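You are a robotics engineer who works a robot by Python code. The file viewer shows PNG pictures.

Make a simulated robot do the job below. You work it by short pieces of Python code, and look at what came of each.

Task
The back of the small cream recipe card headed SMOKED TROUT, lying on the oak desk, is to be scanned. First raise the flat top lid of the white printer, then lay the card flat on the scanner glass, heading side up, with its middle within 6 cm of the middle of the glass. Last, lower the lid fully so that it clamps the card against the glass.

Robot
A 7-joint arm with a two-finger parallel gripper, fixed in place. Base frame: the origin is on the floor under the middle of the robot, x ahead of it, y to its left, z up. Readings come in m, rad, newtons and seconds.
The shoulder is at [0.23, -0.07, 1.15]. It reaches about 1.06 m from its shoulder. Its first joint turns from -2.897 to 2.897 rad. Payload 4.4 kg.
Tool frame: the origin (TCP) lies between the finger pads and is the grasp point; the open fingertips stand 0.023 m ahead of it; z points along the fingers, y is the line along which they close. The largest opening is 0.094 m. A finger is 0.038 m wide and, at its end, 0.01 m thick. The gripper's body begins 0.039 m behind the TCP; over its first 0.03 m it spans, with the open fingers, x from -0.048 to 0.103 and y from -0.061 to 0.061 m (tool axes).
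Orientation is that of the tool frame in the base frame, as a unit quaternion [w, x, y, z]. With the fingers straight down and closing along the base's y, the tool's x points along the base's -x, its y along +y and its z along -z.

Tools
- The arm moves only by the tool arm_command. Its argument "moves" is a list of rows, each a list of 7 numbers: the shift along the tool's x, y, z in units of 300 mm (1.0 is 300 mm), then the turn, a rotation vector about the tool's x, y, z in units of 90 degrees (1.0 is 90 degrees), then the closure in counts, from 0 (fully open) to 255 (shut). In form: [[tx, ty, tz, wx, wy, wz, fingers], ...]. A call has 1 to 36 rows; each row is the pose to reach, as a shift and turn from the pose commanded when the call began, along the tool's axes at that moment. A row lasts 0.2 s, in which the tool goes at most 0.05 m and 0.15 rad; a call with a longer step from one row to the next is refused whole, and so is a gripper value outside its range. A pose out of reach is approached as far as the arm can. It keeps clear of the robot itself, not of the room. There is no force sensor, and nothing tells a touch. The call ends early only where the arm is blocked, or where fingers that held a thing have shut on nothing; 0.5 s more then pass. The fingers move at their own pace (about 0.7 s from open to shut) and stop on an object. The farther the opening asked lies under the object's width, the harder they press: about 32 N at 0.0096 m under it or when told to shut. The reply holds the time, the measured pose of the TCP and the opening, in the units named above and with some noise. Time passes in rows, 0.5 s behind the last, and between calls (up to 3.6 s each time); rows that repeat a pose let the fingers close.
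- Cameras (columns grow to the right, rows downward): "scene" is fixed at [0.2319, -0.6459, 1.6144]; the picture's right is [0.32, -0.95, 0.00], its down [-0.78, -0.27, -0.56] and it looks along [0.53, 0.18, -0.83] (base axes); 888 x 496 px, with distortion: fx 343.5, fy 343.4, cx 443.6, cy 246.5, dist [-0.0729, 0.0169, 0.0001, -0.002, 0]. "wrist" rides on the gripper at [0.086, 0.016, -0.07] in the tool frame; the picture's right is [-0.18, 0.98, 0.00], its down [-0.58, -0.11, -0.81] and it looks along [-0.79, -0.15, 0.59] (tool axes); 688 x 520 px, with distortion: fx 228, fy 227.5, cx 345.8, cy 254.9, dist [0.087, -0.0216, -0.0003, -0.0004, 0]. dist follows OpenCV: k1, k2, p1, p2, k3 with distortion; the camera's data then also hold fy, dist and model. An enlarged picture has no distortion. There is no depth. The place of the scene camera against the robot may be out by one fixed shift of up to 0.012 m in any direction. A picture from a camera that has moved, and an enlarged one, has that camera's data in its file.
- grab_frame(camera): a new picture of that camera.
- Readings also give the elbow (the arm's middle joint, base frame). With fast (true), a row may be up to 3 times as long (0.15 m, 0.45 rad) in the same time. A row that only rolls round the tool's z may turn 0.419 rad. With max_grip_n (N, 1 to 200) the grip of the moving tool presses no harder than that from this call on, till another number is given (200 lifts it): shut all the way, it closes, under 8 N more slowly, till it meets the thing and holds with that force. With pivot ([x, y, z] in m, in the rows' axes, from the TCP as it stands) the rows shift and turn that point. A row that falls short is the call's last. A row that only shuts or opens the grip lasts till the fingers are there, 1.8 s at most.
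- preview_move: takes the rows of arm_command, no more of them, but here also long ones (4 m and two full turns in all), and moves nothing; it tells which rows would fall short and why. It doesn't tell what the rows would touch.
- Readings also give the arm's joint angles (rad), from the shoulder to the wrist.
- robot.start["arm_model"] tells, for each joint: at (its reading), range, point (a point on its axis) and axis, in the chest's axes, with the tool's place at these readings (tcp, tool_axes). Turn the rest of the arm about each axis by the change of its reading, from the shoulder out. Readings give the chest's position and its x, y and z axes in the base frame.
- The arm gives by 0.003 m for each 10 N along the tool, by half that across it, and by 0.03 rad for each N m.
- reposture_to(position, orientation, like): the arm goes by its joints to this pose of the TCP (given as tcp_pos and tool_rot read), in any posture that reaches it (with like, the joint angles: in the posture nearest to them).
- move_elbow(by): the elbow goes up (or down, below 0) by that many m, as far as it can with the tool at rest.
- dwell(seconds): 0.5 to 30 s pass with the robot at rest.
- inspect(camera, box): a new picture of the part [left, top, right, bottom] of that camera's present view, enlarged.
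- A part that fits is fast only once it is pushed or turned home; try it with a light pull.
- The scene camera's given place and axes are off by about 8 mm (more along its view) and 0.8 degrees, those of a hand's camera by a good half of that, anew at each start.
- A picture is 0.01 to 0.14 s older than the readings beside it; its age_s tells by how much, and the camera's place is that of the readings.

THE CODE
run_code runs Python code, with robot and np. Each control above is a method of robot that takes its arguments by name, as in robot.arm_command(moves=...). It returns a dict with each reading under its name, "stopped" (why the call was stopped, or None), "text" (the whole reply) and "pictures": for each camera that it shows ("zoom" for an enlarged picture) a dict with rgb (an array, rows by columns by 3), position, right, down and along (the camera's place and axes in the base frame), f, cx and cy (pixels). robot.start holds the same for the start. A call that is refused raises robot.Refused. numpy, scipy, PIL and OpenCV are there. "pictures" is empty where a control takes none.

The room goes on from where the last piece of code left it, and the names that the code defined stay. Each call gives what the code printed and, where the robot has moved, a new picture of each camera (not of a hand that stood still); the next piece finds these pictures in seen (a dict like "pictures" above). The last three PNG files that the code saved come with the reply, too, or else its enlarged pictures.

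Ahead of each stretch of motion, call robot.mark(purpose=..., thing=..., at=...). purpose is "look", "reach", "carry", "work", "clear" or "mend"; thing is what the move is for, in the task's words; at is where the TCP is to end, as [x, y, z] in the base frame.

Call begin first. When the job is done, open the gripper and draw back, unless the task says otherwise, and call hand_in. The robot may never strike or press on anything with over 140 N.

Request:
begin()

```text
The code runs in /workdir/runs/start0.
time_s: 0.0
tcp_pos: [0.5223, -0.2919, 1.345]
tool_rot: [-0.001, -0.001, 1.0, 0.0]
finger_gap: 0.094
joint angles: [0.616, -0.175, -0.028, 2.072, -0.005, 1.244, -0.642]
elbow: [0.1953, -0.0461, 1.6186]
chest position: [0.2316, -0.0003, 1.1493]
chest axes: [[1.0, 0.0, -0.0009], [0.0, 1.0, 0.0004], [0.0009, -0.0004, 1.0]]
at 0 s; pictures: scene, wrist
```

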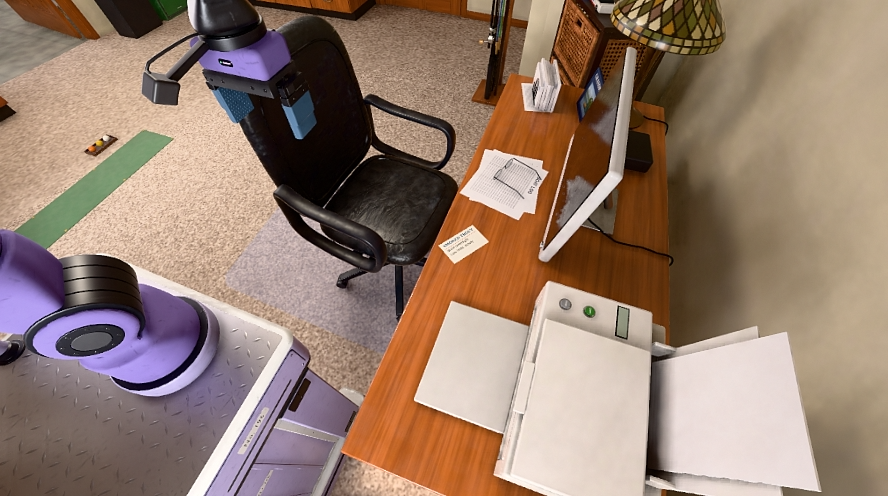

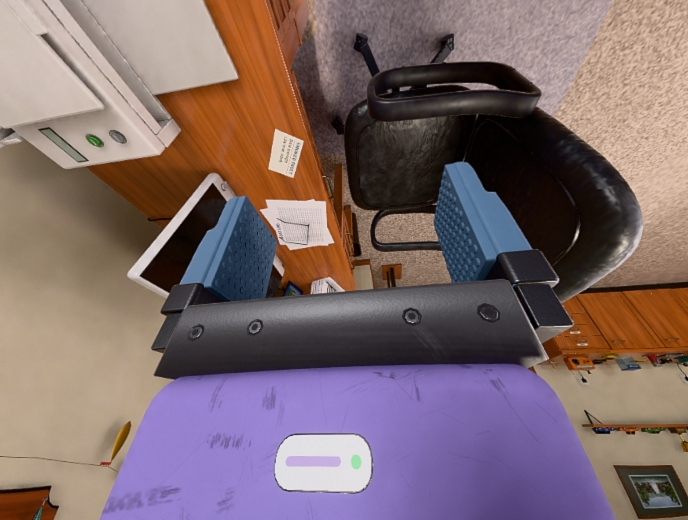

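```python
import json
s=robot.start
for k,v in s.items():
    if k=='pictures':
        for c,p in v.items():
            print(c,{kk:(vv if kk!='rgb' else vv.shape) for kk,vv in p.items()})
    else: print(k,v)
from PIL import Image
z1=robot.inspect(camera="scene",box=[420,205,510,285])
z2=robot.inspect(camera="scene",box=[400,260,720,496])
z3=robot.inspect(camera="wrist",box=[240,105,340,200])
for i,z in enumerate([z1,z2,z3]):
    p=z['pictures']['zoom']
    print({kk:(vv if kk!='rgb' else vv.shape) for kk,vv in p.items()})
```

```text
stopped None
text time_s: 0.0
tcp_pos: [0.5223, -0.2919, 1.345]
tool_rot: [-0.001, -0.001, 1.0, 0.0]
finger_gap: 0.094
joint angles: [0.616, -0.175, -0.028, 2.072, -0.005, 1.244, -0.642]
elbow: [0.1953, -0.0461, 1.6186]
chest position: [0.2316, -0.0003, 1.1493]
chest axes: [[1.0, 0.0, -0.0009], [0.0, 1.0, 0.0004], [0.0009, -0.0004, 1.0]]
time_s 0.0
tcp_pos [0.5223, -0.2919, 1.345]
tool_rot [-0.001, -0.001, 1.0, 0.0]
finger_gap 0.094
joint angles [0.616, -0.175, -0.028, 2.072, -0.005, 1.244, -0.642]
elbow [0.1953, -0.0461, 1.6186]
chest position [0.2316, -0.0003, 1.1493]
chest axes [[1.0, 0.0, -0.0009], [0.0, 1.0, 0.0004], [0.0009, -0.0004, 1.0]]
scene {'position': array([ 0.2319, -0.6459,  1.6144]), 'right': array([ 0.3238, -0.9461,  0.    ]), 'down': array([-0.7829, -0.2679, -0.5615]), 'along': array([ 0.5312,  0.1818, -0.8275]), 'f': 343.5, 'cx': 443.6, 'cy': 246.5, 'fy': 343.4, 'dist': array([-0.0729,  0.0169,  0.0001, -0.002 ,  0.    ]), 'model': 'radial', 'age_s': 0.104, 'rgb': (496, 888, 3)}
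wrist {'position': array([ 0.4362, -0.2761,  1.4149]), 'right': array([1.849e-01, 9.827e-01, 1.000e-04]), 'down': array([ 0.5823, -0.1097,  0.8055]), 'along': array([ 0.7916, -0.1489, -0.5926]), 'f': 228.0, 'cx': 345.8, 'cy': 254.9, 'fy': 227.5, 'dist': array([ 0.087 , -0.0216, -0.0003, -0.0004,  0.    ]), 'model': 'radial', 'age_s': 0.046, 'rgb': (520, 688, 3)}
arm_model {'at': [0.61558, -0.17471, -0.02862, 2.07136, -0.00524, 1.24494, -0.64211], 'range': [[-2.86234, 2.86234], [-1.46608, 2.05949], [-2.56563, 2.56563], [0.03491, 2.56563], [-2.86234, 2.86234], [-2.00713, 2.00713], [-3.00197, 3.00197]], 'point': [[-0.0009, -0.0696, -0.1595], [-0.0011, -0.0695, 0.0005], [-0.0211, -0.0554, 0.1383], [-0.0348, -0.0472, 0.4671], [0.0762, -0.1305, 0.4645], [0.2897, -0.2901, 0.3748], [0.2898, -0.2902, 0.3048]], 'axis': [[0.0009, -0.0004, -1.0], [0.5775, 0.8164, 0.0002], [-0.1429, 0.1008, 0.9846], [0.6002, 0.7998, 0.0052], [0.759, -0.5675, -0.3191], [0.5989, 0.8009, 0.0002], [0.001, -0.0005, -1.0]], 'slides': [False, False, False, False, False, False, False], 'tcp': [0.2899, -0.2902, 0.1978], 'tool_axes': [[-1.0, -0.0001, -0.001], [-0.0001, 1.0, -0.0005], [0.001, -0.0005, -1.0]]}
{'position': array([ 0.2319, -0.6459,  1.6144]), 'right': array([ 0.3238, -0.9461,  0.    ]), 'down': array([-0.7829, -0.2679, -0.5615]), 'along': array([ 0.5312,  0.1818, -0.8275]), 'f': 2129.2, 'cx': 310.3, 'cy': 258.4, 'age_s': 0.104, 'rgb': (498, 888, 3)}
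{'position': array([ 0.2319, -0.6459,  1.6144]), 'right': array([ 0.3238, -0.9461,  0.    ]), 'down': array([-0.7829, -0.2679, -0.5615]), 'along': array([ 0.5312,  0.1818, -0.8275]), 'f': 670.6, 'cx': 196.0, 'cy': -26.5, 'age_s': 0.104, 'rgb': (498, 888, 3)}
{'position': array([ 0.4362, -0.2761,  1.4149]), 'right': array([1.849e-01, 9.827e-01, 1.000e-04]), 'down': array([ 0.5823, -0.1097,  0.8055]), 'along': array([ 0.7916, -0.1489, -0.5926]), 'f': 1282.7, 'cx': 650.7, 'cy': 818.6, 'age_s': 0.046, 'rgb': (516, 688, 3)}
at 0 s; pictures: 002_zoom.png, 003_zoom.png, 004_zoom.png
```

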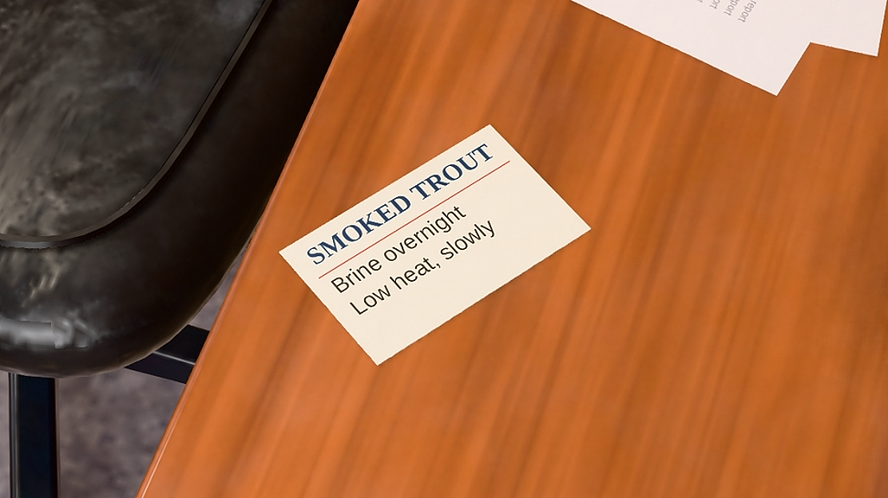

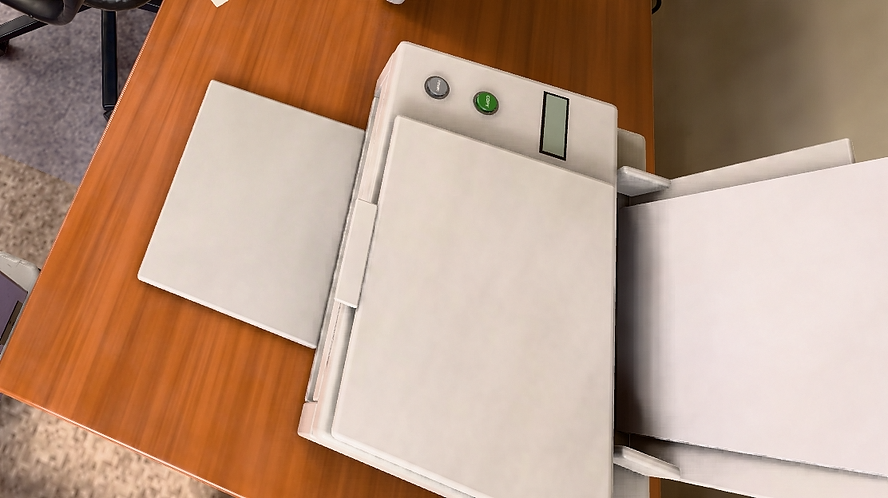

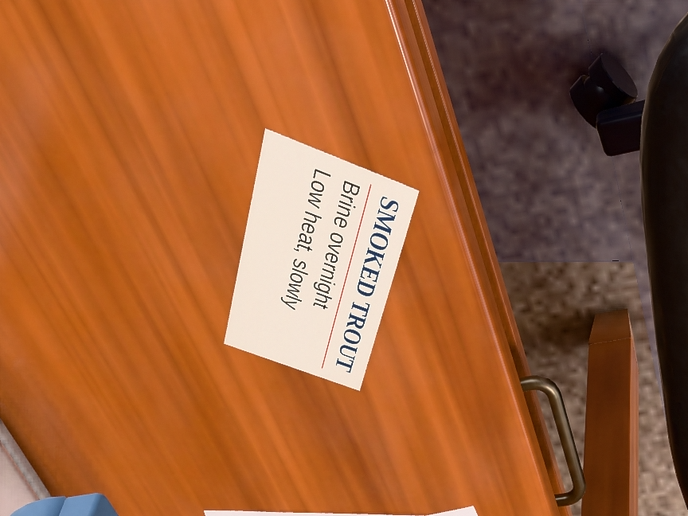

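```python
import cv2
from scipy.spatial.transform import Rotation as Rot
np.set_printoptions(precision=4,suppress=True,linewidth=150)
def ray(p,uv):
    u,v=uv
    fy=p.get('fy',p['f'])
    if 'dist' in p and p['dist'] is not None:
        K=np.array([[p['f'],0,p['cx']],[0,fy,p['cy']],[0,0,1]])
        x,y=cv2.undistortPointsIter(np.array([[[u,v]]],float),K,np.array(p['dist'],float),None,None,(cv2.TERM_CRITERIA_COUNT|cv2.TERM_CRITERIA_EPS,100,1e-10))[0,0]
    else:
        x=(u-p['cx'])/p['f'];y=(v-p['cy'])/fy
    d=x*np.array(p['right'])+y*np.array(p['down'])+np.array(p['along'])
    return np.array(p['position'],float),d/np.linalg.norm(d)
def tri(*obs):
    A=np.zeros((3,3));b=np.zeros(3);rs=[]
    for p,uv in obs:
        o,d=ray(p,uv);M=np.eye(3)-np.outer(d,d);A+=M;b+=M@o;rs.append((o,M))
    X=np.linalg.solve(A,b)
    return X,[round(float(np.linalg.norm(M@(X-o))),4) for o,M in rs]
def onz(p,uv,z):
    o,d=ray(p,uv);return o+d*(z-o[2])/d[2]
def proj(p,X):
    X=np.array(X,float)-np.array(p['position'])
    c=np.array([X@p['right'],X@p['down'],X@p['along']])
    fy=p.get('fy',p['f'])
    K=np.array([[p['f'],0,p['cx']],[0,fy,p['cy']],[0,0,1]])
    return cv2.projectPoints(c[None],np.zeros(3),np.zeros(3),K,np.array(p.get('dist',np.zeros(5)),float))[0][0,0]
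Z1,Z2,Z3=[z['pictures']['zoom'] for z in (z1,z2,z3)]
S0=s['pictures']['scene'];W0=s['pictures']['wrist']
cs=[(279,251),(491,124),(591,229),(378,365)]
cw=[(419,191),(360,390),(224,344),(266,128)]
for a,b in zip(cs,cw): print(tri((Z1,a),(Z3,b)))
def zoom(cam,box):
    return robot.inspect(camera=cam,box=box)['pictures']['zoom']
Z4=zoom('wrist',[0,0,240,180])
Z5=zoom('scene',[490,270,670,370])
Z6=zoom('scene',[470,345,600,425])
```

```text
(array([ 0.7424, -0.4503,  0.7995]), [0.0103, 0.0103])
(array([ 0.8492, -0.5221,  0.7932]), [0.0107, 0.0107])
(array([ 0.8053, -0.5837,  0.7945]), [0.0094, 0.0094])
(array([ 0.7006, -0.5118,  0.7974]), [0.0098, 0.0098])
at 0 s; pictures: 005_zoom.png, 006_zoom.png, 007_zoom.png
```

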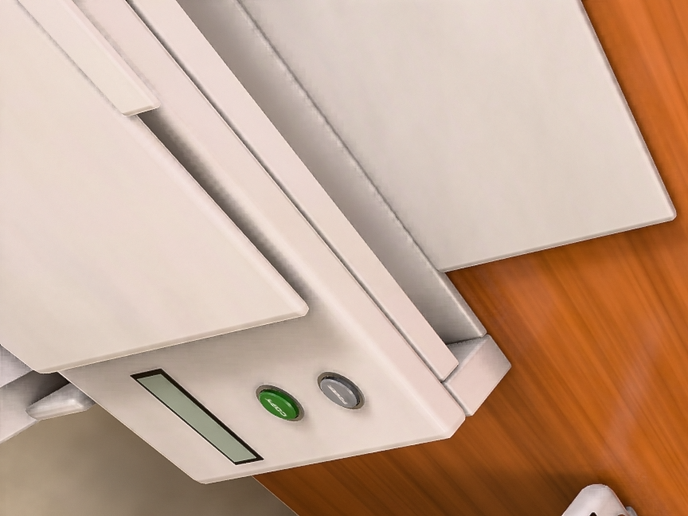

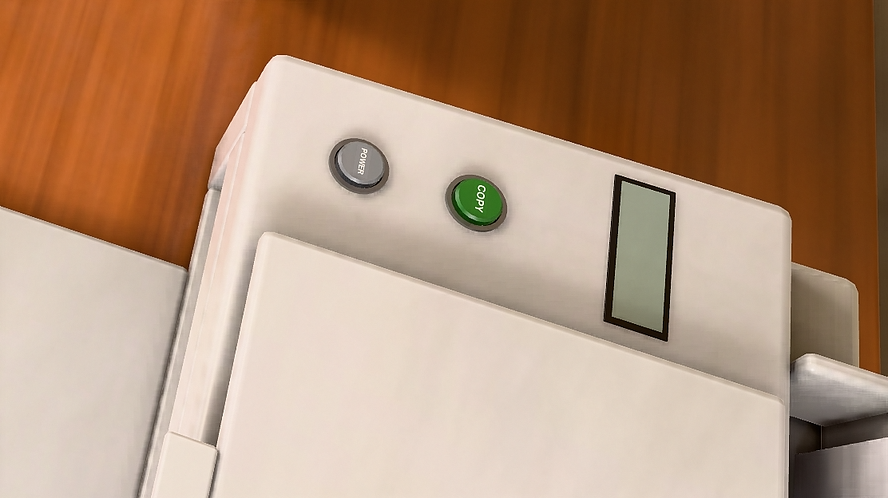

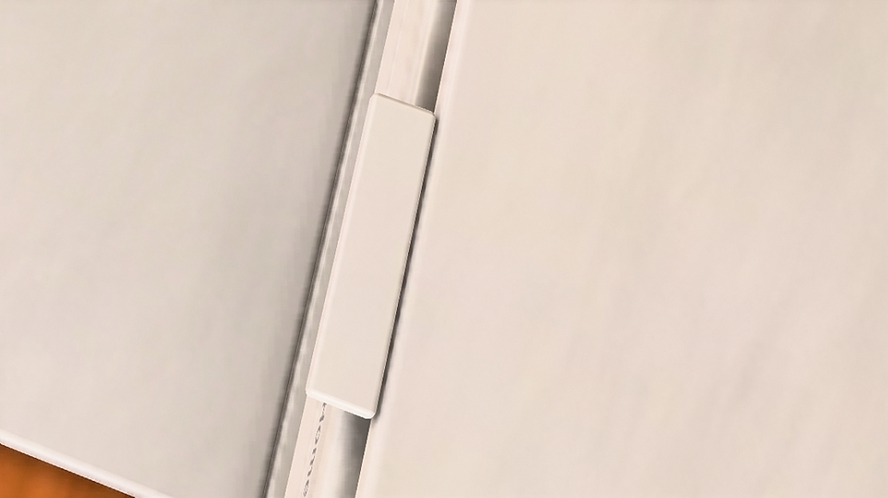

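```python
pts={'power':((Z5,(361,163)),(Z4,(339,392))),
'copy':((Z5,(478,201)),(Z4,(278,404))),
'lcd1':((Z5,(615,175)),(Z4,(264,459))),
'lcd2':((Z5,(677,192)),(Z4,(235,465))),
'lcd3':((Z5,(668,342)),(Z4,(130,375))),
'lcd4':((Z5,(603,322)),(Z4,(161,368))),
'lidFR':((Z5,(265,233)),(Z4,(306,314))),
'tabout':((Z6,(374,95)),(Z4,(157,107))),
'tabin':((Z6,(436,115)),(Z4,(127,115))),
'tray':((Z2,(212,80)),(Z4,(676,218))),
}
for k,v in pts.items(): print(k,tri(*v))
Z7=zoom('scene',[130,0,340,150])
Z8=zoom('scene',[620,300,840,496])
Z9=zoom('wrist',[0,0,100,75])
```

```text
power (array([ 0.615 , -0.7983,  0.9158]), [0.0072, 0.0072])
copy (array([ 0.6139, -0.8523,  0.9155]), [0.0067, 0.0067])
lcd1 (array([ 0.6509, -0.9135,  0.9119]), [0.006, 0.006])
lcd2 (array([ 0.6505, -0.9407,  0.9134]), [0.006, 0.006])
lcd3 (array([ 0.5753, -0.939 ,  0.9132]), [0.0057, 0.0057])
lcd4 (array([ 0.5756, -0.9115,  0.9126]), [0.0057, 0.0057])
lidFR (array([ 0.5619, -0.7598,  0.9256]), [0.0063, 0.0063])
tabout (array([ 0.4588, -0.735 ,  0.9287]), [0.0062, 0.0062])
tabin (array([ 0.4589, -0.7559,  0.9279]), [0.0066, 0.0066])
tray (array([ 0.5889, -0.5403,  0.805 ]), [0.0088, 0.0088])
at 0 s; pictures: 008_zoom.png, 009_zoom.png, 010_zoom.png
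```

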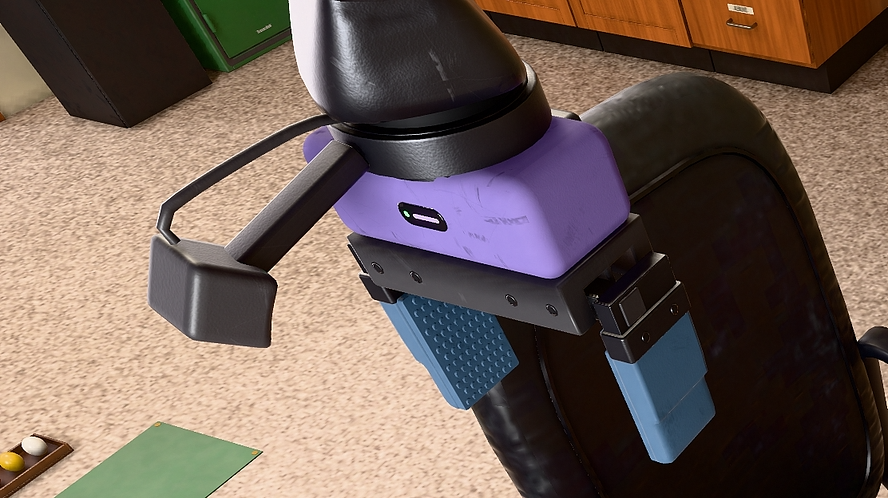

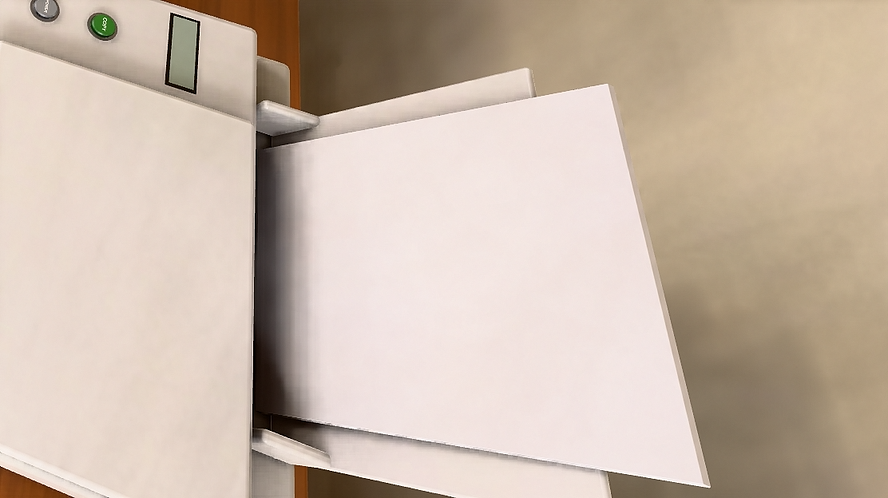

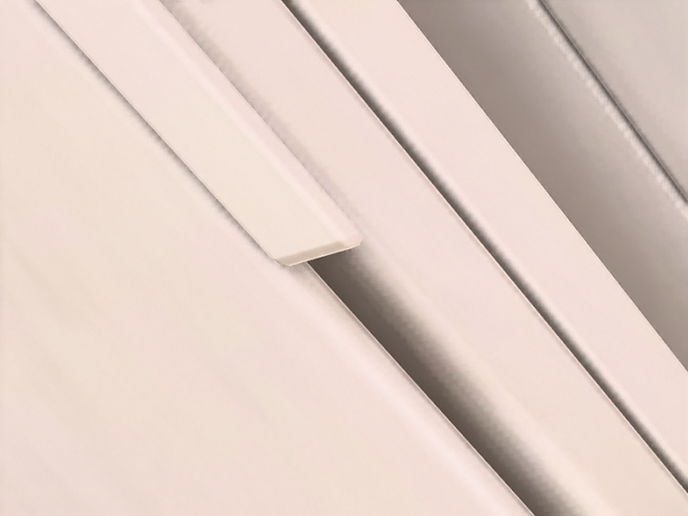

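```python
Za=zoom('scene',[195,45,325,145])
Zb=zoom('wrist',[170,150,530,360])
Zc=zoom('wrist',[330,10,660,300])
```

```text
at 0 s; pictures: 011_zoom.png, 012_zoom.png, 013_zoom.png
```

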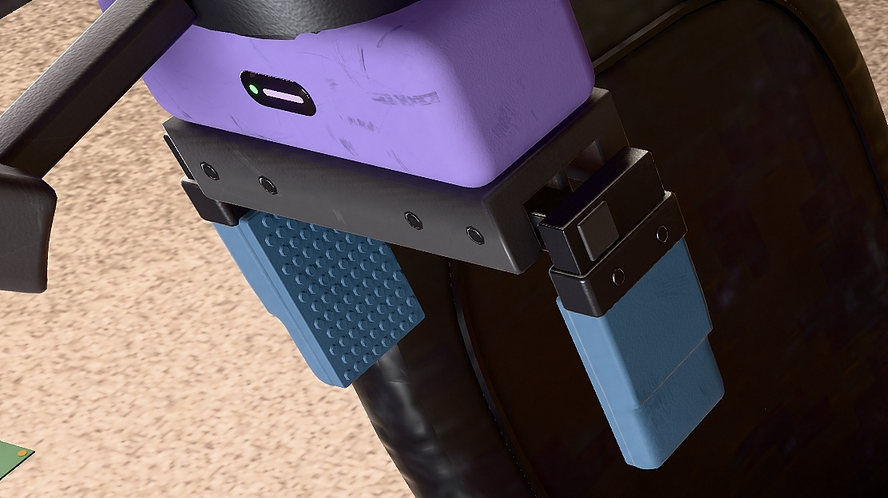

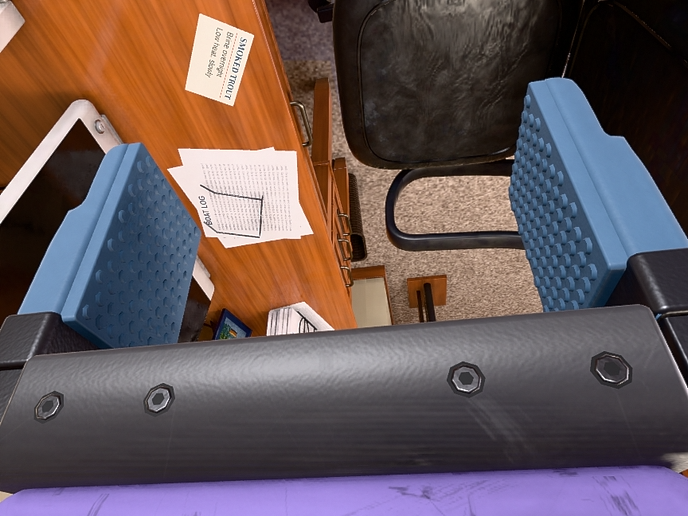

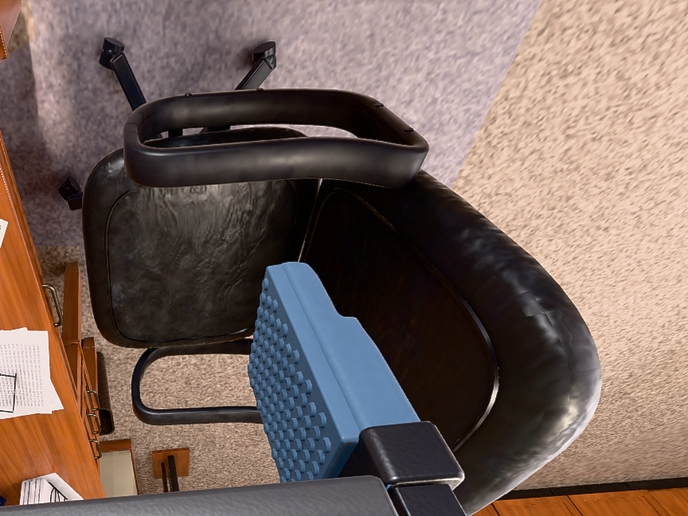

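```python
from scipy.optimize import least_squares
def Rq(q): return Rot.from_quat([q[1],q[2],q[3],q[0]]).as_matrix()
R0=Rq(s['tool_rot']);P0=np.array(s['tcp_pos'])
def camR(p): 
    M=np.array([p['right'],p['down'],p['along']],float).T
    U,_,Vt=np.linalg.svd(M);return U@Vt
def is_scene(p): return np.linalg.norm(np.array(p['position'])-S0['position'])<1e-3
CAL=np.zeros(12)
def fix(p,cal=None):
    cal=CAL if cal is None else cal
    c=cal[:6] if is_scene(p) else cal[6:12]
    R=camR(p);Rn=R@Rot.from_rotvec(c[3:]).as_matrix()
    q={k:v for k,v in p.items()}
    q['position']=np.array(p['position'])+R@c[:3]
    q['right'],q['down'],q['along']=Rn.T
    return q
def nrm(p,uv):
    o,d=ray(p,uv);c=np.linalg.solve(np.array([p['right'],p['down'],p['along']],float).T,d);return c/np.linalg.norm(c)
def angres(p,n,X,cal):
    c=cal[:6] if is_scene(p) else cal[6:12]
    R=camR(p);v=Rot.from_rotvec(c[3:]).as_matrix().T@(R.T@(X-p['position'])-c[:3])
    return v/np.linalg.norm(v)-n
for i,(a,b) in enumerate(zip(cs,cw)): pts['c%d'%i]=((Z1,a),(Z3,b))
pts['paper1']=((Z1,(778,95)),(Z3,(204,511)))
pts.pop('paper1')
gobs={'s0':((Za,(209,171)),(Zb,(611,369))),'s1':((Za,(268,185)),(Zb,(465,378))),'s2':((Za,(414,220)),(Zb,(159,398))),'s3':((Za,(475,235)),(Zb,(49,406))),
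'led':((Za,(253,90)),(W0,(356,462))),'f0':((Za,(346,387)),(Zb,(529,83))),'f1':((Za,(425,317)),(Zb,(509,195)))}
for k,v in gobs.items():
    X,r=tri(*v);print(k,R0.T@(X-P0),r)
for y in (.047,-.047):
    for x in (.019,-.019):
        X=P0+R0@np.array([x,y,.023]);print(x,y,proj(Za,X),proj(Zb,X))
# FK
am=s['arm_model'];CH=np.array(s['chest position']);CA=np.array(s['chest axes']).T
def fk(q,allp=False):
    T=np.eye(4);ps=[]
    for i in range(7):
        a=np.array(am['axis'][i]);a/=np.linalg.norm(a);p=np.array(am['point'][i])
        ps.append(CH+CA@(T[:3,:3]@p+T[:3,3]))
        Ri=Rot.from_rotvec(a*(q[i]-am['at'][i])).as_matrix()
        Ti=np.eye(4);Ti[:3,:3]=Ri;Ti[:3,3]=p-Ri@p;T=T@Ti
    P=CH+CA@(T[:3,:3]@np.array(am['tcp'])+T[:3,3]);R=CA@T[:3,:3]@np.array(am['tool_axes']).T
    return (P,R,np.array(ps)) if allp else (P,R)
print(fk(s['joint angles'],True))
```

```text
s0 [ 0.0024  0.0505 -0.0425] [0.0042, 0.0042]
s1 [ 0.0084  0.0249 -0.0455] [0.005, 0.005]
s2 [ 0.0156 -0.0259 -0.0488] [0.0056, 0.0056]
s3 [ 0.0173 -0.0449 -0.0495] [0.0056, 0.0056]
led [ 0.0124  0.0054 -0.0777] [0.0022, 0.0022]
f0 [0.0114 0.0463 0.02  ] [0.0086, 0.0086]
f1 [-0.0322  0.0503  0.0258] [0.0079, 0.0079]
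0.019 0.047 [319.0231 436.5392] [525.0091  85.3405]
-0.019 0.047 [400.8173 362.0664] [506.5612 199.2746]
0.019 -0.047 [595.3054 504.6335] [145.382 146.361]
-0.019 -0.047 [667.9941 424.4379] [206.1266 236.935 ]
(array([ 0.5217, -0.2904,  1.3466]), array([[-1.    , -0.0001,  0.0007],
       [-0.0001,  1.    , -0.0004],
       [-0.0007, -0.0004, -1.    ]]), array([[ 0.2306, -0.0698,  0.9898],
       [ 0.2305, -0.0698,  1.1498],
       [ 0.2106, -0.0557,  1.2876],
       [ 0.1971, -0.0476,  1.6164],
       [ 0.3081, -0.1309,  1.6136],
       [ 0.5216, -0.2904,  1.5236],
       [ 0.5216, -0.2905,  1.4536]]))
at 0 s; pictures: none, as the robot has not moved
```

```python
def run_ba(pts,flat,extra=None,verbose=True):
    names=list(pts)
    X0=np.array([tri(*[(fix(p),uv) for p,uv in pts[k]])[0] for k in names])
    ob=[(i,p,nrm(p,uv),max(1.5/p['f'],0.0012)*(2.5 if k in loose else 1)) for i,k in enumerate(names) for p,uv in pts[k]]
    go=[(k,p,nrm(p,uv)) for k,v in gobs.items() for p,uv in v]
    g0=np.array([0.02,-0.05,0.043,0.024, 0.02,0.005,-0.077])
    def f(x):
        cal=x[:12];g=x[12:19];X=x[19:].reshape(-1,3)
        r=[cal[:3]/0.009,cal[3:6]/0.010,cal[6:9]/0.003,cal[9:12]/0.005]
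        for i,p,n,sg in ob: r.append(angres(p,n,X[i],cal)/sg)
        G={'s0':[g[0],g[2],g[1]],'s1':[g[0],g[3],g[1]],'s2':[g[0],-g[3],g[1]],'s3':[g[0],-g[2],g[1]],'led':g[4:7],
           'f0':[.019,.047,.023],'f1':[-.019,.047,.023],'f2':[.019,-.047,.023],'f3':[-.019,-.047,.023]}
        for k,p,n in go:
            Xg=P0+R0@np.array(G[k]);d=np.linalg.norm(Xg-p['position'])
            sg=(0.0012 if k[0]=='f' else 0.0003)/d
            r.append(angres(p,n,Xg,cal)/sg)
        D=dict(zip(names,X))
        for grp in flat:
            zz=np.array([D[k][2] for k in grp]);r.append((zz-zz.mean())/0.0005)
        if extra: r.append(extra(D,cal,g))
        return np.concatenate(r)
    sol=least_squares(f,np.r_[CAL,g0,X0.ravel()],x_scale=0.01)
    cov=np.linalg.inv(sol.jac.T@sol.jac);sd=np.sqrt(np.diag(cov))
    D=dict(zip(names,sol.x[19:].reshape(-1,3)))
    if verbose:
        print('cost',sol.cost,'cal',sol.x[:12],'\nsd',sd[:12],'\ng',sol.x[12:19])
        for k,e in zip(names,sd[19:].reshape(-1,3)): print(k,D[k],e)
    return sol.x[:12],D
loose={'lidFR','tabout','tabin','tray'}
gobs['f2']=((Zb,(141,143)),);gobs['f3']=((Zb,(201,233)),)
flat=[['c0','c1','c2','c3'],['lcd1','lcd2','lcd3','lcd4'],['power','copy']]
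CAL,D=run_ba(pts,flat)
print([np.linalg.norm(D['c%d'%i]-D['c%d'%((i+1)%4)]) for i in range(4)])
zl=D['lidFR'][2];zd=D['c0'][2]
for n,uv in dict(FR=(397,116),BR=(614,184),FL=(331,436),B2=(612,490),L2=(470,494),tabLo=(335,300),tabLi=(357,307)).items(): print(n,onz(fix(Z2),uv,zl))
for n,uv in dict(bFR=(402,41),bBR=(617,104),bFL=(312,436)).items(): print(n,onz(fix(Z2),uv,D['lcd1'][2]))
for p,uv in [(Z1,(360,0)),(Z1,(137,497)),(Z2,(0,388)),(Z2,(160,5))]: print('edge',onz(fix(p),uv,zd))
```

```text
cost 5.2829899227283885 cal [-0.0057  0.0031 -0.0011 -0.0141  0.0002 -0.0143 -0.      0.0004  0.0012 -0.0028  0.0014 -0.0016] 
sd [0.0048 0.0031 0.0057 0.0047 0.006  0.0031 0.0004 0.0007 0.0011 0.0042 0.0039 0.0029] 
g [ 0.0256 -0.0471  0.0395  0.0217  0.0272  0.0067 -0.0741]
power [ 0.6144 -0.8012  0.909 ] [0.004  0.008  0.0084]
copy [ 0.6137 -0.8558  0.909 ] [0.0041 0.0089 0.0084]
lcd1 [ 0.6509 -0.9166  0.9063] [0.0048 0.0101 0.0087]
lcd2 [ 0.6516 -0.9449  0.9064] [0.0048 0.0106 0.0087]
lcd3 [ 0.5756 -0.9443  0.9063] [0.0039 0.0105 0.0087]
lcd4 [ 0.5753 -0.9161  0.9063] [0.0038 0.01   0.0087]
lidFR [ 0.5604 -0.7631  0.918 ] [0.0045 0.0078 0.0101]
tabout [ 0.4564 -0.7399  0.9196] [0.0036 0.0072 0.0097]
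tabin [ 0.4569 -0.7611  0.919 ] [0.0036 0.0076 0.0099]
tray [ 0.5875 -0.5432  0.7895] [0.0057 0.0058 0.0151]
c0 [ 0.7419 -0.4505  0.785 ] [0.0059 0.0032 0.0109]
c1 [ 0.8463 -0.5216  0.7849] [0.0077 0.0043 0.0109]
c2 [ 0.8039 -0.5843  0.785 ] [0.007  0.0052 0.0109]
c3 [ 0.6992 -0.5129  0.7849] [0.0052 0.004  0.0109]
[np.float64(0.1262983135527216), np.float64(0.07563648297445469), np.float64(0.1266903538882284), np.float64(0.0756194811981244)]
FR [ 0.5593 -0.7624  0.918 ]
BR [ 0.5616 -0.9875  0.918 ]
FL [ 0.2533 -0.7608  0.918 ]
B2 [ 0.2952 -0.9886  0.918 ]
L2 [ 0.2531 -0.8779  0.918 ]
tabLo [ 0.3579 -0.74    0.918 ]
tabLi [ 0.359  -0.7608  0.918 ]
bFR [ 0.6602 -0.7533  0.9063]
bBR [ 0.6629 -0.9955  0.9063]
bFL [ 0.2482 -0.7472  0.9063]
edge [ 0.8992 -0.4365  0.785 ]
edge [ 0.6008 -0.4361  0.785 ]
edge [ 0.1825 -0.4462  0.785 ]
edge [ 0.6746 -0.4348  0.785 ]
at 0 s; pictures: none, as the robot has not moved
```

```python
from scipy.spatial.transform import Slerp
CMD=[P0.copy(),R0.copy(),0.094]
RDOWN=np.diag([-1.,1,-1])
def Rp(pitch,yaw=0): # fingers toward -y, pitched down by pitch deg
    return Rot.from_euler('z',yaw,degrees=True).as_matrix()@Rot.from_euler('x',-(90-pitch),degrees=True).as_matrix()@RDOWN
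def cnt(g): return float(np.clip(255*(1-g/0.094),0,255))
def torows(poses,base=None):
    Pc,Rc=(base or CMD)[:2]
    return [[*map(float,Rc.T@(P-Pc)/0.3),*map(float,Rot.from_matrix(Rc.T@R).as_rotvec()/(np.pi/2)),round(cnt(g))] for P,R,g in poses]
def path(wps,v=0.04,w=0.12,smooth=0,start=None,ease=True):
    W=[tuple(start or CMD)]+[(np.array(P,float),R,g) for P,R,g in wps]
    # dense samples
    Ps=[];Qs=[];Gs=[]
    for (Pa,Ra,ga),(Pb,Rb,gb) in zip(W[:-1],W[1:]):
        L=max(np.linalg.norm(Pb-Pa)/v,Rot.from_matrix(Ra.T@Rb).magnitude()/w,abs(gb-ga)/0.03,0.05)
        n=max(int(L*20),1);t=np.arange(n)/n
        Ps+=list(Pa+t[:,None]*(Pb-Pa));Gs+=list(ga+t*(gb-ga))
        Qs+=list(Slerp([0,1],Rot.from_matrix([Ra,Rb]))(t).as_quat())
    Ps.append(W[-1][0]);Gs.append(W[-1][2]);Qs.append(Rot.from_matrix(W[-1][1]).as_quat())
    Qs=np.array(Qs)
    for i in range(1,len(Qs)):
        if Qs[i]@Qs[i-1]<0: Qs[i]*=-1
    A=np.c_[np.array(Ps),Qs,Gs]
    if smooth:
        k=min(int(smooth*20),len(A)-1);ker=np.hanning(2*k+1);ker/=ker.sum()
        B=np.r_[2*A[0]-A[k:0:-1],A,2*A[-1]-A[-2:-k-2:-1]]
        A=np.array([np.convolve(B[:,j],ker,'valid') for j in range(8)]).T
    N=len(A)-1;T=N/20
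    n=int(np.ceil(T+(1.2 if ease else 0)))
    sp=np.ones(n)
    if ease and n>=4: sp[0]=.45;sp[1]=.85;sp[-1]=.4;sp[-2]=.8
    while sp.sum()<T: sp=np.insert(sp,len(sp)//2,1.)
    u=np.cumsum(sp)/sp.sum()*N
    B=np.array([np.interp(u,np.arange(N+1),A[:,j]) for j in range(8)]).T
    return [(b[:3],Rot.from_quat(b[3:7]).as_matrix(),b[7]) for b in B]
LOG=[]
def run(poses,**kw):
    assert len(poses)<=36,len(poses)
    r=robot.arm_command(moves=torows(poses),**kw)
    CMD[:]=[poses[-1][0].copy(),poses[-1][1].copy(),poses[-1][2]]
    LOG.append(r)
    print(r['text']);print('stopped',r['stopped'],'err',np.array(r['tcp_pos'])-CMD[0],Rot.from_matrix(Rq(r['tool_rot'])@CMD[1].T).as_rotvec())
    return r
def preview(poses):
    r=robot.preview_move(moves=torows(poses));print(r['text']);return r
H=np.array([0.407,-0.985,0.912])
ps=[(np.array([0.44,-0.58,1.10]),Rp(55),.07),(np.array([0.407,-0.68,0.95]),Rp(35),.055)]
for th in range(0,111,10):
    a=np.radians(th);ps.append((H+0.245*np.array([0,np.cos(a),np.sin(a)]),Rp(40),.055))
r=preview(ps)
print({k:v for k,v in r.items() if k!='text'})
```

```text
would fall short: row 14 (row 14: the arm is stretched; short by 0.004 m and 0.0 rad; no clear posture reaches the last pose from here)
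{'stopped': None, 'would fall short': 'row 14 (row 14: the arm is stretched; short by 0.004 m and 0.0 rad; no clear posture reaches the last pose from here)', 'pictures': {}}
at 0 s; pictures: scene, wrist
```

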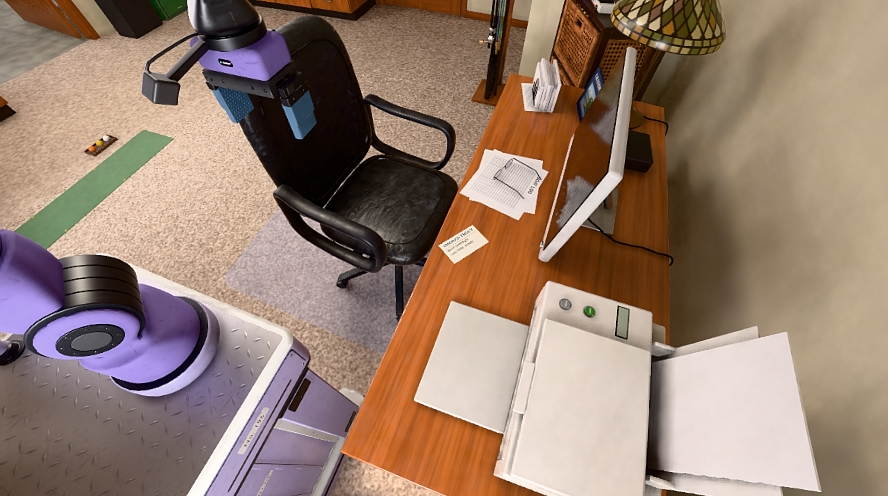

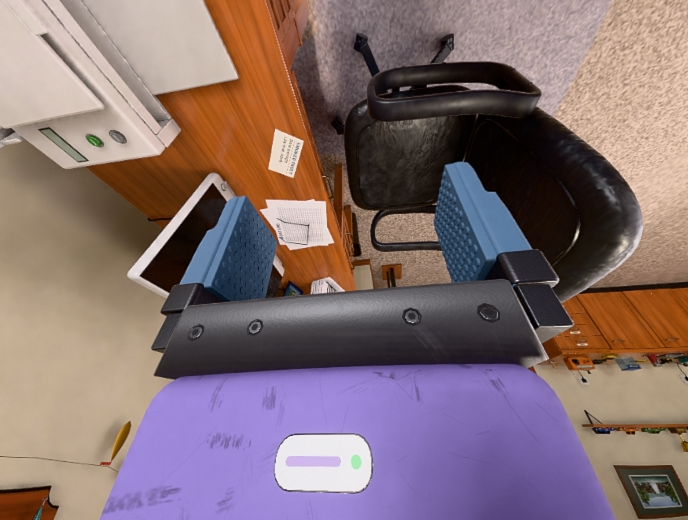

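```python
robot.mark(purpose="reach",thing="flat top lid of the white printer",at=[0.407,-0.74,0.935])
r=run(path([([0.425,-0.60,1.03],Rp(42),.062)]))
S1=r['pictures'].get('scene');W1=r['pictures'].get('wrist');print(r['pictures'].keys())
```

```text
time_s: 4.2
tcp_pos: [0.4245, -0.5984, 1.0316]
tool_rot: [-0.001, 0.003, 0.914, -0.405]
finger_gap: 0.0622
joint angles: [1.037, 0.532, -0.096, 2.295, -2.534, 0.538, 1.388]
elbow: [0.3648, -0.3068, 1.5317]
joints allow a turn about the tool's z of: [3.316, -4.712]
chest position: [0.231, -0.0016, 1.1506]
chest axes: [[1.0, -0.0001, -0.001], [0.0001, 1.0, 0.001], [0.001, -0.001, 1.0]]
stopped None err [-0.0005  0.0016  0.0016] [ 0.0035 -0.0006 -0.0063]
dict_keys([])
at 4 s; pictures: scene, wrist
```

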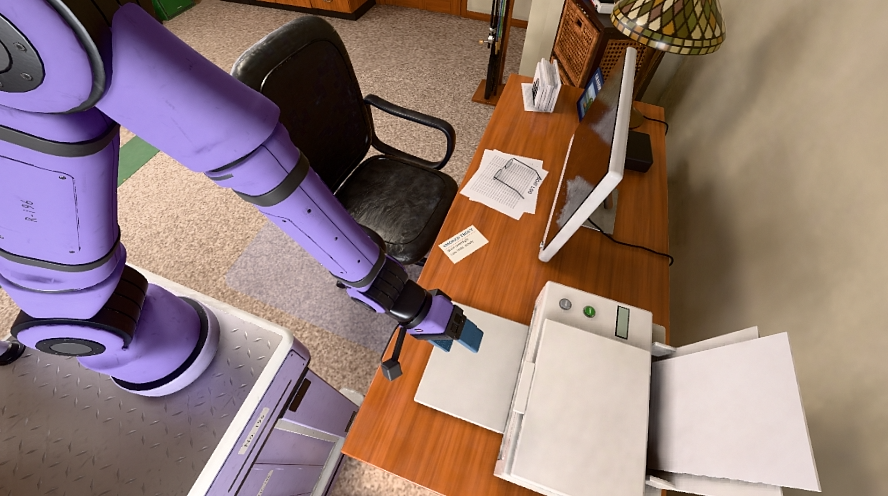

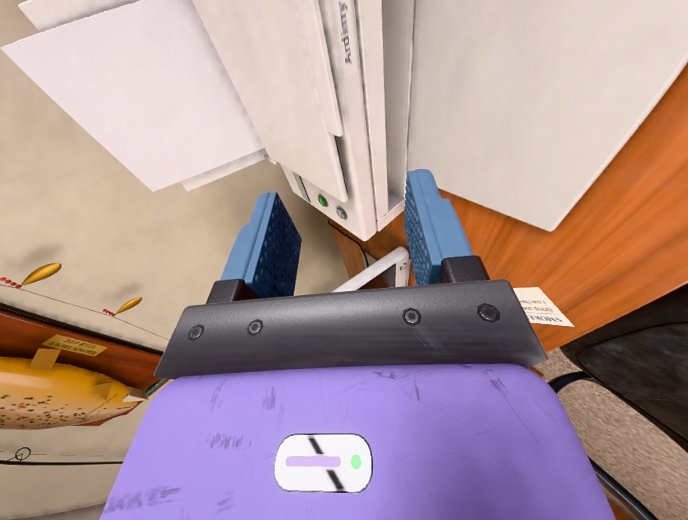

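```python
S1=seen['scene'];W1=seen['wrist']
Y1=zoom('wrist',[270,115,400,245])
Y2=zoom('wrist',[480,200,620,340])
Y3=zoom('scene',[400,285,500,365])
print(fk(r['joint angles'])[0])
```

```text
[ 0.4222 -0.5974  1.0324]
at 4 s; pictures: 018_zoom.png, 019_zoom.png, 020_zoom.png
```

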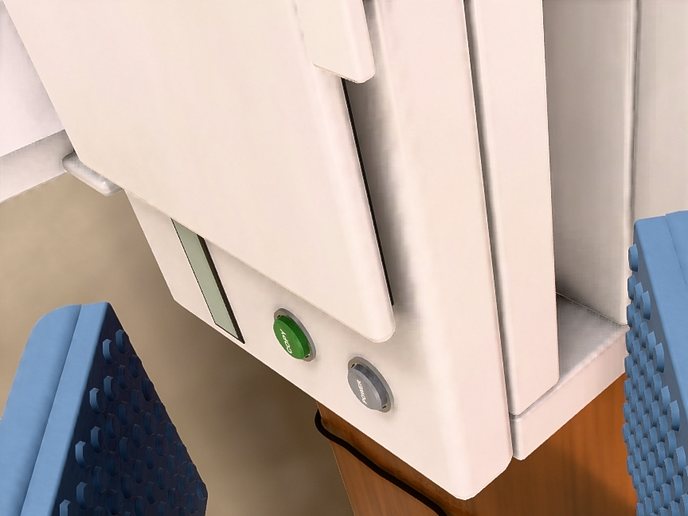

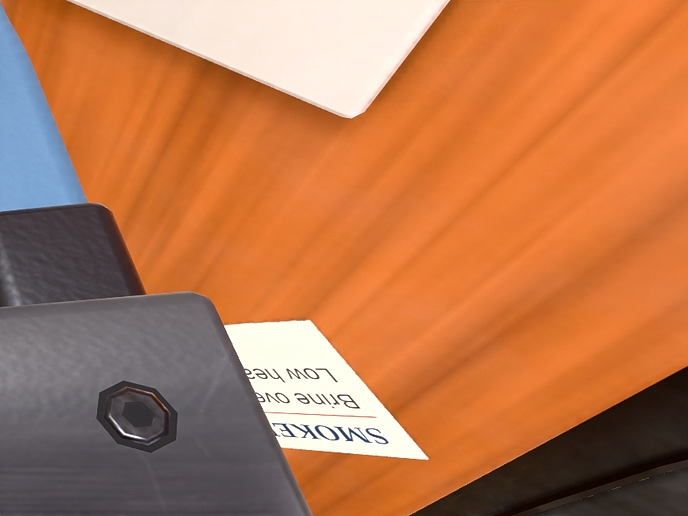

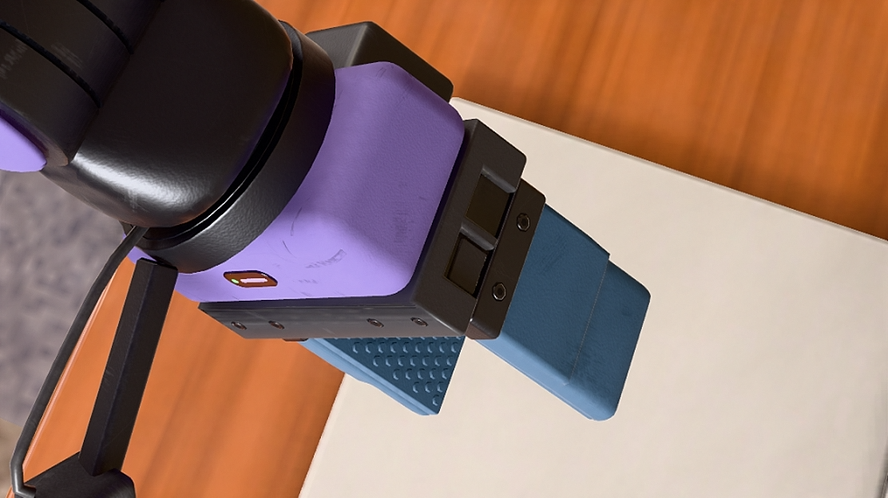

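```python
def add(k,p,uv): pts[k]=tuple(pts.get(k,()))+((p,uv),)
add('power',Y1,(363,389));add('copy',Y1,(286,339));add('lcd1',Y1,(245,344));add('lcd2',Y1,(215,324))
add('c0',Y2,(429,459));add('c3',Y2,(310,320));add('tray',Y2,(355,116));add('tabout',Y1,(366,82));add('tabin',Y1,(311,64));add('lidFR',Y1,(381,341))
Rtc=R0.T@camR(W0);ptc=R0.T@(W0['position']-P0)
def toolpose(w):
    R=camR(w)@Rtc.T;return w['position']-R@ptc,R
print(ptc,toolpose(W1)[0],toolpose(Y1)[0],toolpose(Y2)[0])
GX=[(toolpose(W1),Y3,{'s0':(238,325),'s1':(277,324),'s2':(375,322),'s3':(419,321),'led':(235,281)})]
def extra(D,cal,g):
    G={'s0':[g[0],g[2],g[1]],'s1':[g[0],g[3],g[1]],'s2':[g[0],-g[3],g[1]],'s3':[g[0],-g[2],g[1]],'led':g[4:7]}
    r=[]
    for (P,R),p,o in GX:
        for k,uv in o.items(): r.append(angres(p,nrm(p,uv),P+R@np.array(G[k]),cal)/0.003)
    return np.concatenate(r)
CAL,D=run_ba(pts,flat,extra)
print([np.linalg.norm(D['c%d'%i]-D['c%d'%((i+1)%4)]) for i in range(4)])
for k,v in pts.items(): print(k,tri(*[(fix(p),uv) for p,uv in v]))
Y4=zoom('wrist',[290,0,430,145])
Y5=zoom('wrist',[0,0,300,220])
```

```text
[ 0.0862  0.016  -0.0697] [ 0.423  -0.5996  1.0315] [ 0.423  -0.5996  1.0315] [ 0.423  -0.5996  1.0315]
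cost 9.452524739778093 cal [-0.007   0.001  -0.0001 -0.0142  0.0019 -0.0193 -0.0004  0.0004  0.0007 -0.0051  0.0042 -0.0049] 
sd [0.0019 0.002  0.0008 0.0031 0.0026 0.0016 0.0003 0.0006 0.0008 0.0022 0.0021 0.002 ] 
g [ 0.0261 -0.0476  0.0394  0.0216  0.0279  0.0067 -0.0746]
power [ 0.6159 -0.7999  0.9135] [0.0016 0.0013 0.0013]
copy [ 0.6157 -0.8545  0.9137] [0.0016 0.0015 0.0013]
lcd1 [ 0.6544 -0.9154  0.909 ] [0.0018 0.0017 0.0015]
lcd2 [ 0.6551 -0.944   0.9091] [0.0018 0.0018 0.0015]
lcd3 [ 0.5789 -0.9436  0.909 ] [0.0018 0.0018 0.0016]
lcd4 [ 0.5785 -0.9155  0.909 ] [0.0017 0.0017 0.0016]
lidFR [ 0.562  -0.7622  0.9224] [0.0025 0.0024 0.0024]
tabout [ 0.4595 -0.7392  0.9226] [0.0019 0.0025 0.0023]
tabin [ 0.459  -0.7601  0.9245] [0.0018 0.0026 0.0023]
tray [ 0.5894 -0.5438  0.7922] [0.0043 0.0017 0.0054]
c0 [ 0.7437 -0.4506  0.7854] [0.0017 0.0012 0.0019]
c1 [ 0.8488 -0.5212  0.7854] [0.0021 0.0014 0.002 ]
c2 [ 0.8067 -0.5841  0.7855] [0.002  0.0014 0.002 ]
c3 [ 0.7014 -0.5133  0.7854] [0.0017 0.0012 0.0019]
[np.float64(0.12654917153637302), np.float64(0.07567871390722943), np.float64(0.12688230641820378), np.float64(0.07558535464093545)]
power (array([ 0.6164, -0.8001,  0.9127]), [0.0004, 0.0009, 0.0005])
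copy (array([ 0.6156, -0.8541,  0.9134]), [0.0004, 0.0012, 0.0009])
lcd1 (array([ 0.6543, -0.9155,  0.9089]), [0.0004, 0.0002, 0.0006])
lcd2 (array([ 0.6545, -0.9435,  0.9097]), [0.0003, 0.0005, 0.0005])
lcd3 (array([ 0.579 , -0.9438,  0.9086]), [0.0001, 0.0001])
lcd4 (array([ 0.5789, -0.916 ,  0.908 ]), [0.0, 0.0])
lidFR (array([ 0.5626, -0.7624,  0.9217]), [0.0006, 0.0008, 0.0007])
tabout (array([ 0.4593, -0.7395,  0.9224]), [0.0006, 0.0002, 0.0005])
tabin (array([ 0.4592, -0.7602,  0.9235]), [0.0005, 0.0012, 0.001])
tray (array([ 0.5894, -0.5436,  0.7919]), [0.0001, 0.0004, 0.0005])
c0 (array([ 0.7439, -0.4505,  0.7852]), [0.0007, 0.0003, 0.0005])
c1 (array([ 0.8486, -0.5211,  0.786 ]), [0.0004, 0.0004])
c2 (array([ 0.8056, -0.5836,  0.7872]), [0.0002, 0.0002])
c3 (array([ 0.7016, -0.5132,  0.7852]), [0.0002, 0.0002, 0.0002])
at 4 s; pictures: 021_zoom.png, 022_zoom.png
```

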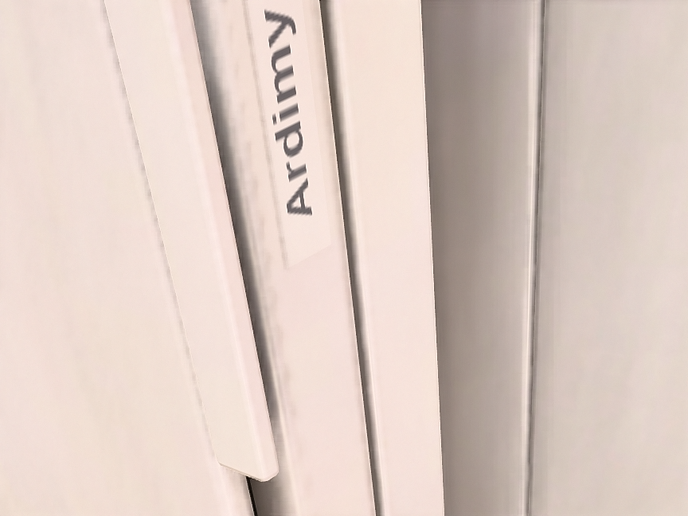

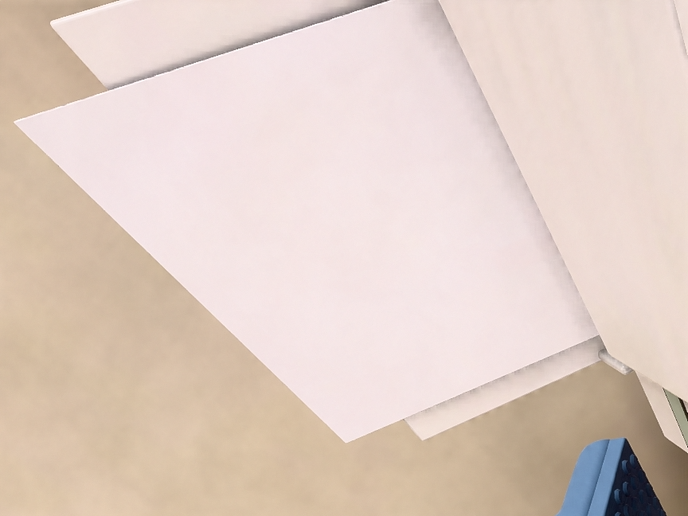

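```python
def T(*obs): return tri(*[(fix(p),uv) for p,uv in obs])
def ony(p,uv,y):
    o,d=ray(fix(p),uv);return o+d*(y-o[1])/d[1]
def oz(p,uv,z): return onz(fix(p),uv,z)
print('paper top',T((Z8,(608,84)),(Y5,(346,443))),T((Z8,(702,486)),(Y5,(14,122))))
print('body corner',T((Z5,(277,56)),(Y1,(462,498)),(Z4,(452,437))))
print('seam',T((Y1,(513,457)),(Z4,(467,416)),(Z5,(255,82))))
print('seam2',T((Y1,(510,414)),(Z4,(443,382))))
print('panel low',T((Y1,(558,380)),(Z4,(459,361))))
zl=0.9225
for n,uv in dict(FR=(397,116),BR=(614,184),FL=(331,436),B2=(612,490),L2=(470,494)).items(): print(n,oz(Z2,uv,zl))
for uv in [(371,97),(306,394),(437,117),(374,416)]: print('tab',oz(Z6,uv,0.924))
for uv in [(190,0),(233,240),(278,470)]: print('tab low edge',ony(Y4,uv,-0.739))
for uv in [(105,0),(219,462)]: print('tab back',oz(Y4,uv,0.924))
for uv in [(323,0),(372,510),(420,0),(440,510)]: print('front',ony(Y4,uv,-0.75))
for uv in [(393,0),(380,90),(283,495),(430,0),(325,495)]: print('front',ony(Z6,uv,-0.75))
```

```text
paper top (array([ 0.5668, -1.0952,  1.1299]), [0.0006, 0.0006]) (array([ 0.3521, -1.0948,  1.1293]), [0.0008, 0.0008])
body corner (array([ 0.6663, -0.7547,  0.9032]), [0.0008, 0.0018, 0.0016])
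seam (array([ 0.6649, -0.7526,  0.8734]), [0.0016, 0.0013, 0.0015])
seam2 (array([ 0.6394, -0.7552,  0.8693]), [0.0009, 0.0009])
panel low (array([ 0.6363, -0.7506,  0.8432]), [0.0006, 0.0006])
FR [ 0.5609 -0.7616  0.9225]
BR [ 0.5643 -0.986   0.9225]
FL [ 0.2563 -0.7608  0.9225]
B2 [ 0.2988 -0.9878  0.9225]
L2 [ 0.2565 -0.8775  0.9225]
tab [ 0.4571 -0.7385  0.924 ]
tab [ 0.36   -0.7388  0.924 ]
tab [ 0.4582 -0.761   0.924 ]
tab [ 0.3611 -0.7603  0.924 ]
tab low edge [ 0.3669 -0.739   0.9187]
tab low edge [ 0.4055 -0.739   0.9195]
tab low edge [ 0.4583 -0.739   0.9194]
tab back [ 0.3652 -0.7603  0.924 ]
tab back [ 0.4591 -0.76    0.924 ]
front [ 0.3767 -0.75    0.8745]
front [ 0.4943 -0.75    0.8772]
front [ 0.3837 -0.75    0.8437]
front [ 0.5103 -0.75    0.8457]
front [ 0.5226 -0.75    0.845 ]
front [ 0.4813 -0.75    0.8621]
front [ 0.3417 -0.75    0.8452]
front [ 0.4949 -0.75    0.9291]
front [ 0.3337 -0.75    0.9291]
at 4 s; pictures: none, as the robot has not moved
```

```python
XT=0.409
def byF(y,z,pitch,g,x=XT,side=1):
    R=Rp(pitch);return (np.array([x,y,z])-R@np.array([0,side*g/2,0.023]),R,g)
wp=[byF(-0.712,0.908,40,.06),byF(-0.7455,0.905,40,.06)]
robot.mark(purpose="reach",thing="flat top lid of the white printer",at=list(map(float,wp[-1][0])))
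ps=path(wp,v=0.03,smooth=0.8)
for P,R,g in ps: print(P+R@np.array([0,g/2,.023]))
r=run(ps)
Y6=zoom('wrist',[240,100,480,290])
Y7=zoom('scene',[470,340,570,425])
```

```text
[ 0.4236 -0.6062  0.9844]
[ 0.4211 -0.6249  0.9709]
[ 0.418  -0.6469  0.9551]
[ 0.415  -0.6688  0.9392]
[ 0.4119 -0.6908  0.9233]
[ 0.4094 -0.7135  0.9095]
[ 0.409  -0.7346  0.906 ]
[ 0.409  -0.7455  0.905 ]
time_s: 6.2
tcp_pos: [0.4082, -0.7467, 0.9448]
tool_rot: [0.0, 0.001, 0.907, -0.421]
finger_gap: 0.0622
joint angles: [1.204, 0.843, -0.061, 1.918, -2.679, 0.499, 1.41]
elbow: [0.3633, -0.4233, 1.4301]
joints allow a turn about the tool's z of: [3.316, -4.712]
chest position: [0.231, -0.002, 1.1506]
chest axes: [[1.0, 0.0001, -0.001], [-0.0001, 1.0, 0.0014], [0.001, -0.0014, 1.0]]
stopped None err [-0.0008  0.0005  0.002 ] [ 0.0035 -0.0008 -0.0018]
at 6 s; pictures: scene, wrist, 024_zoom.png, 025_zoom.png
```

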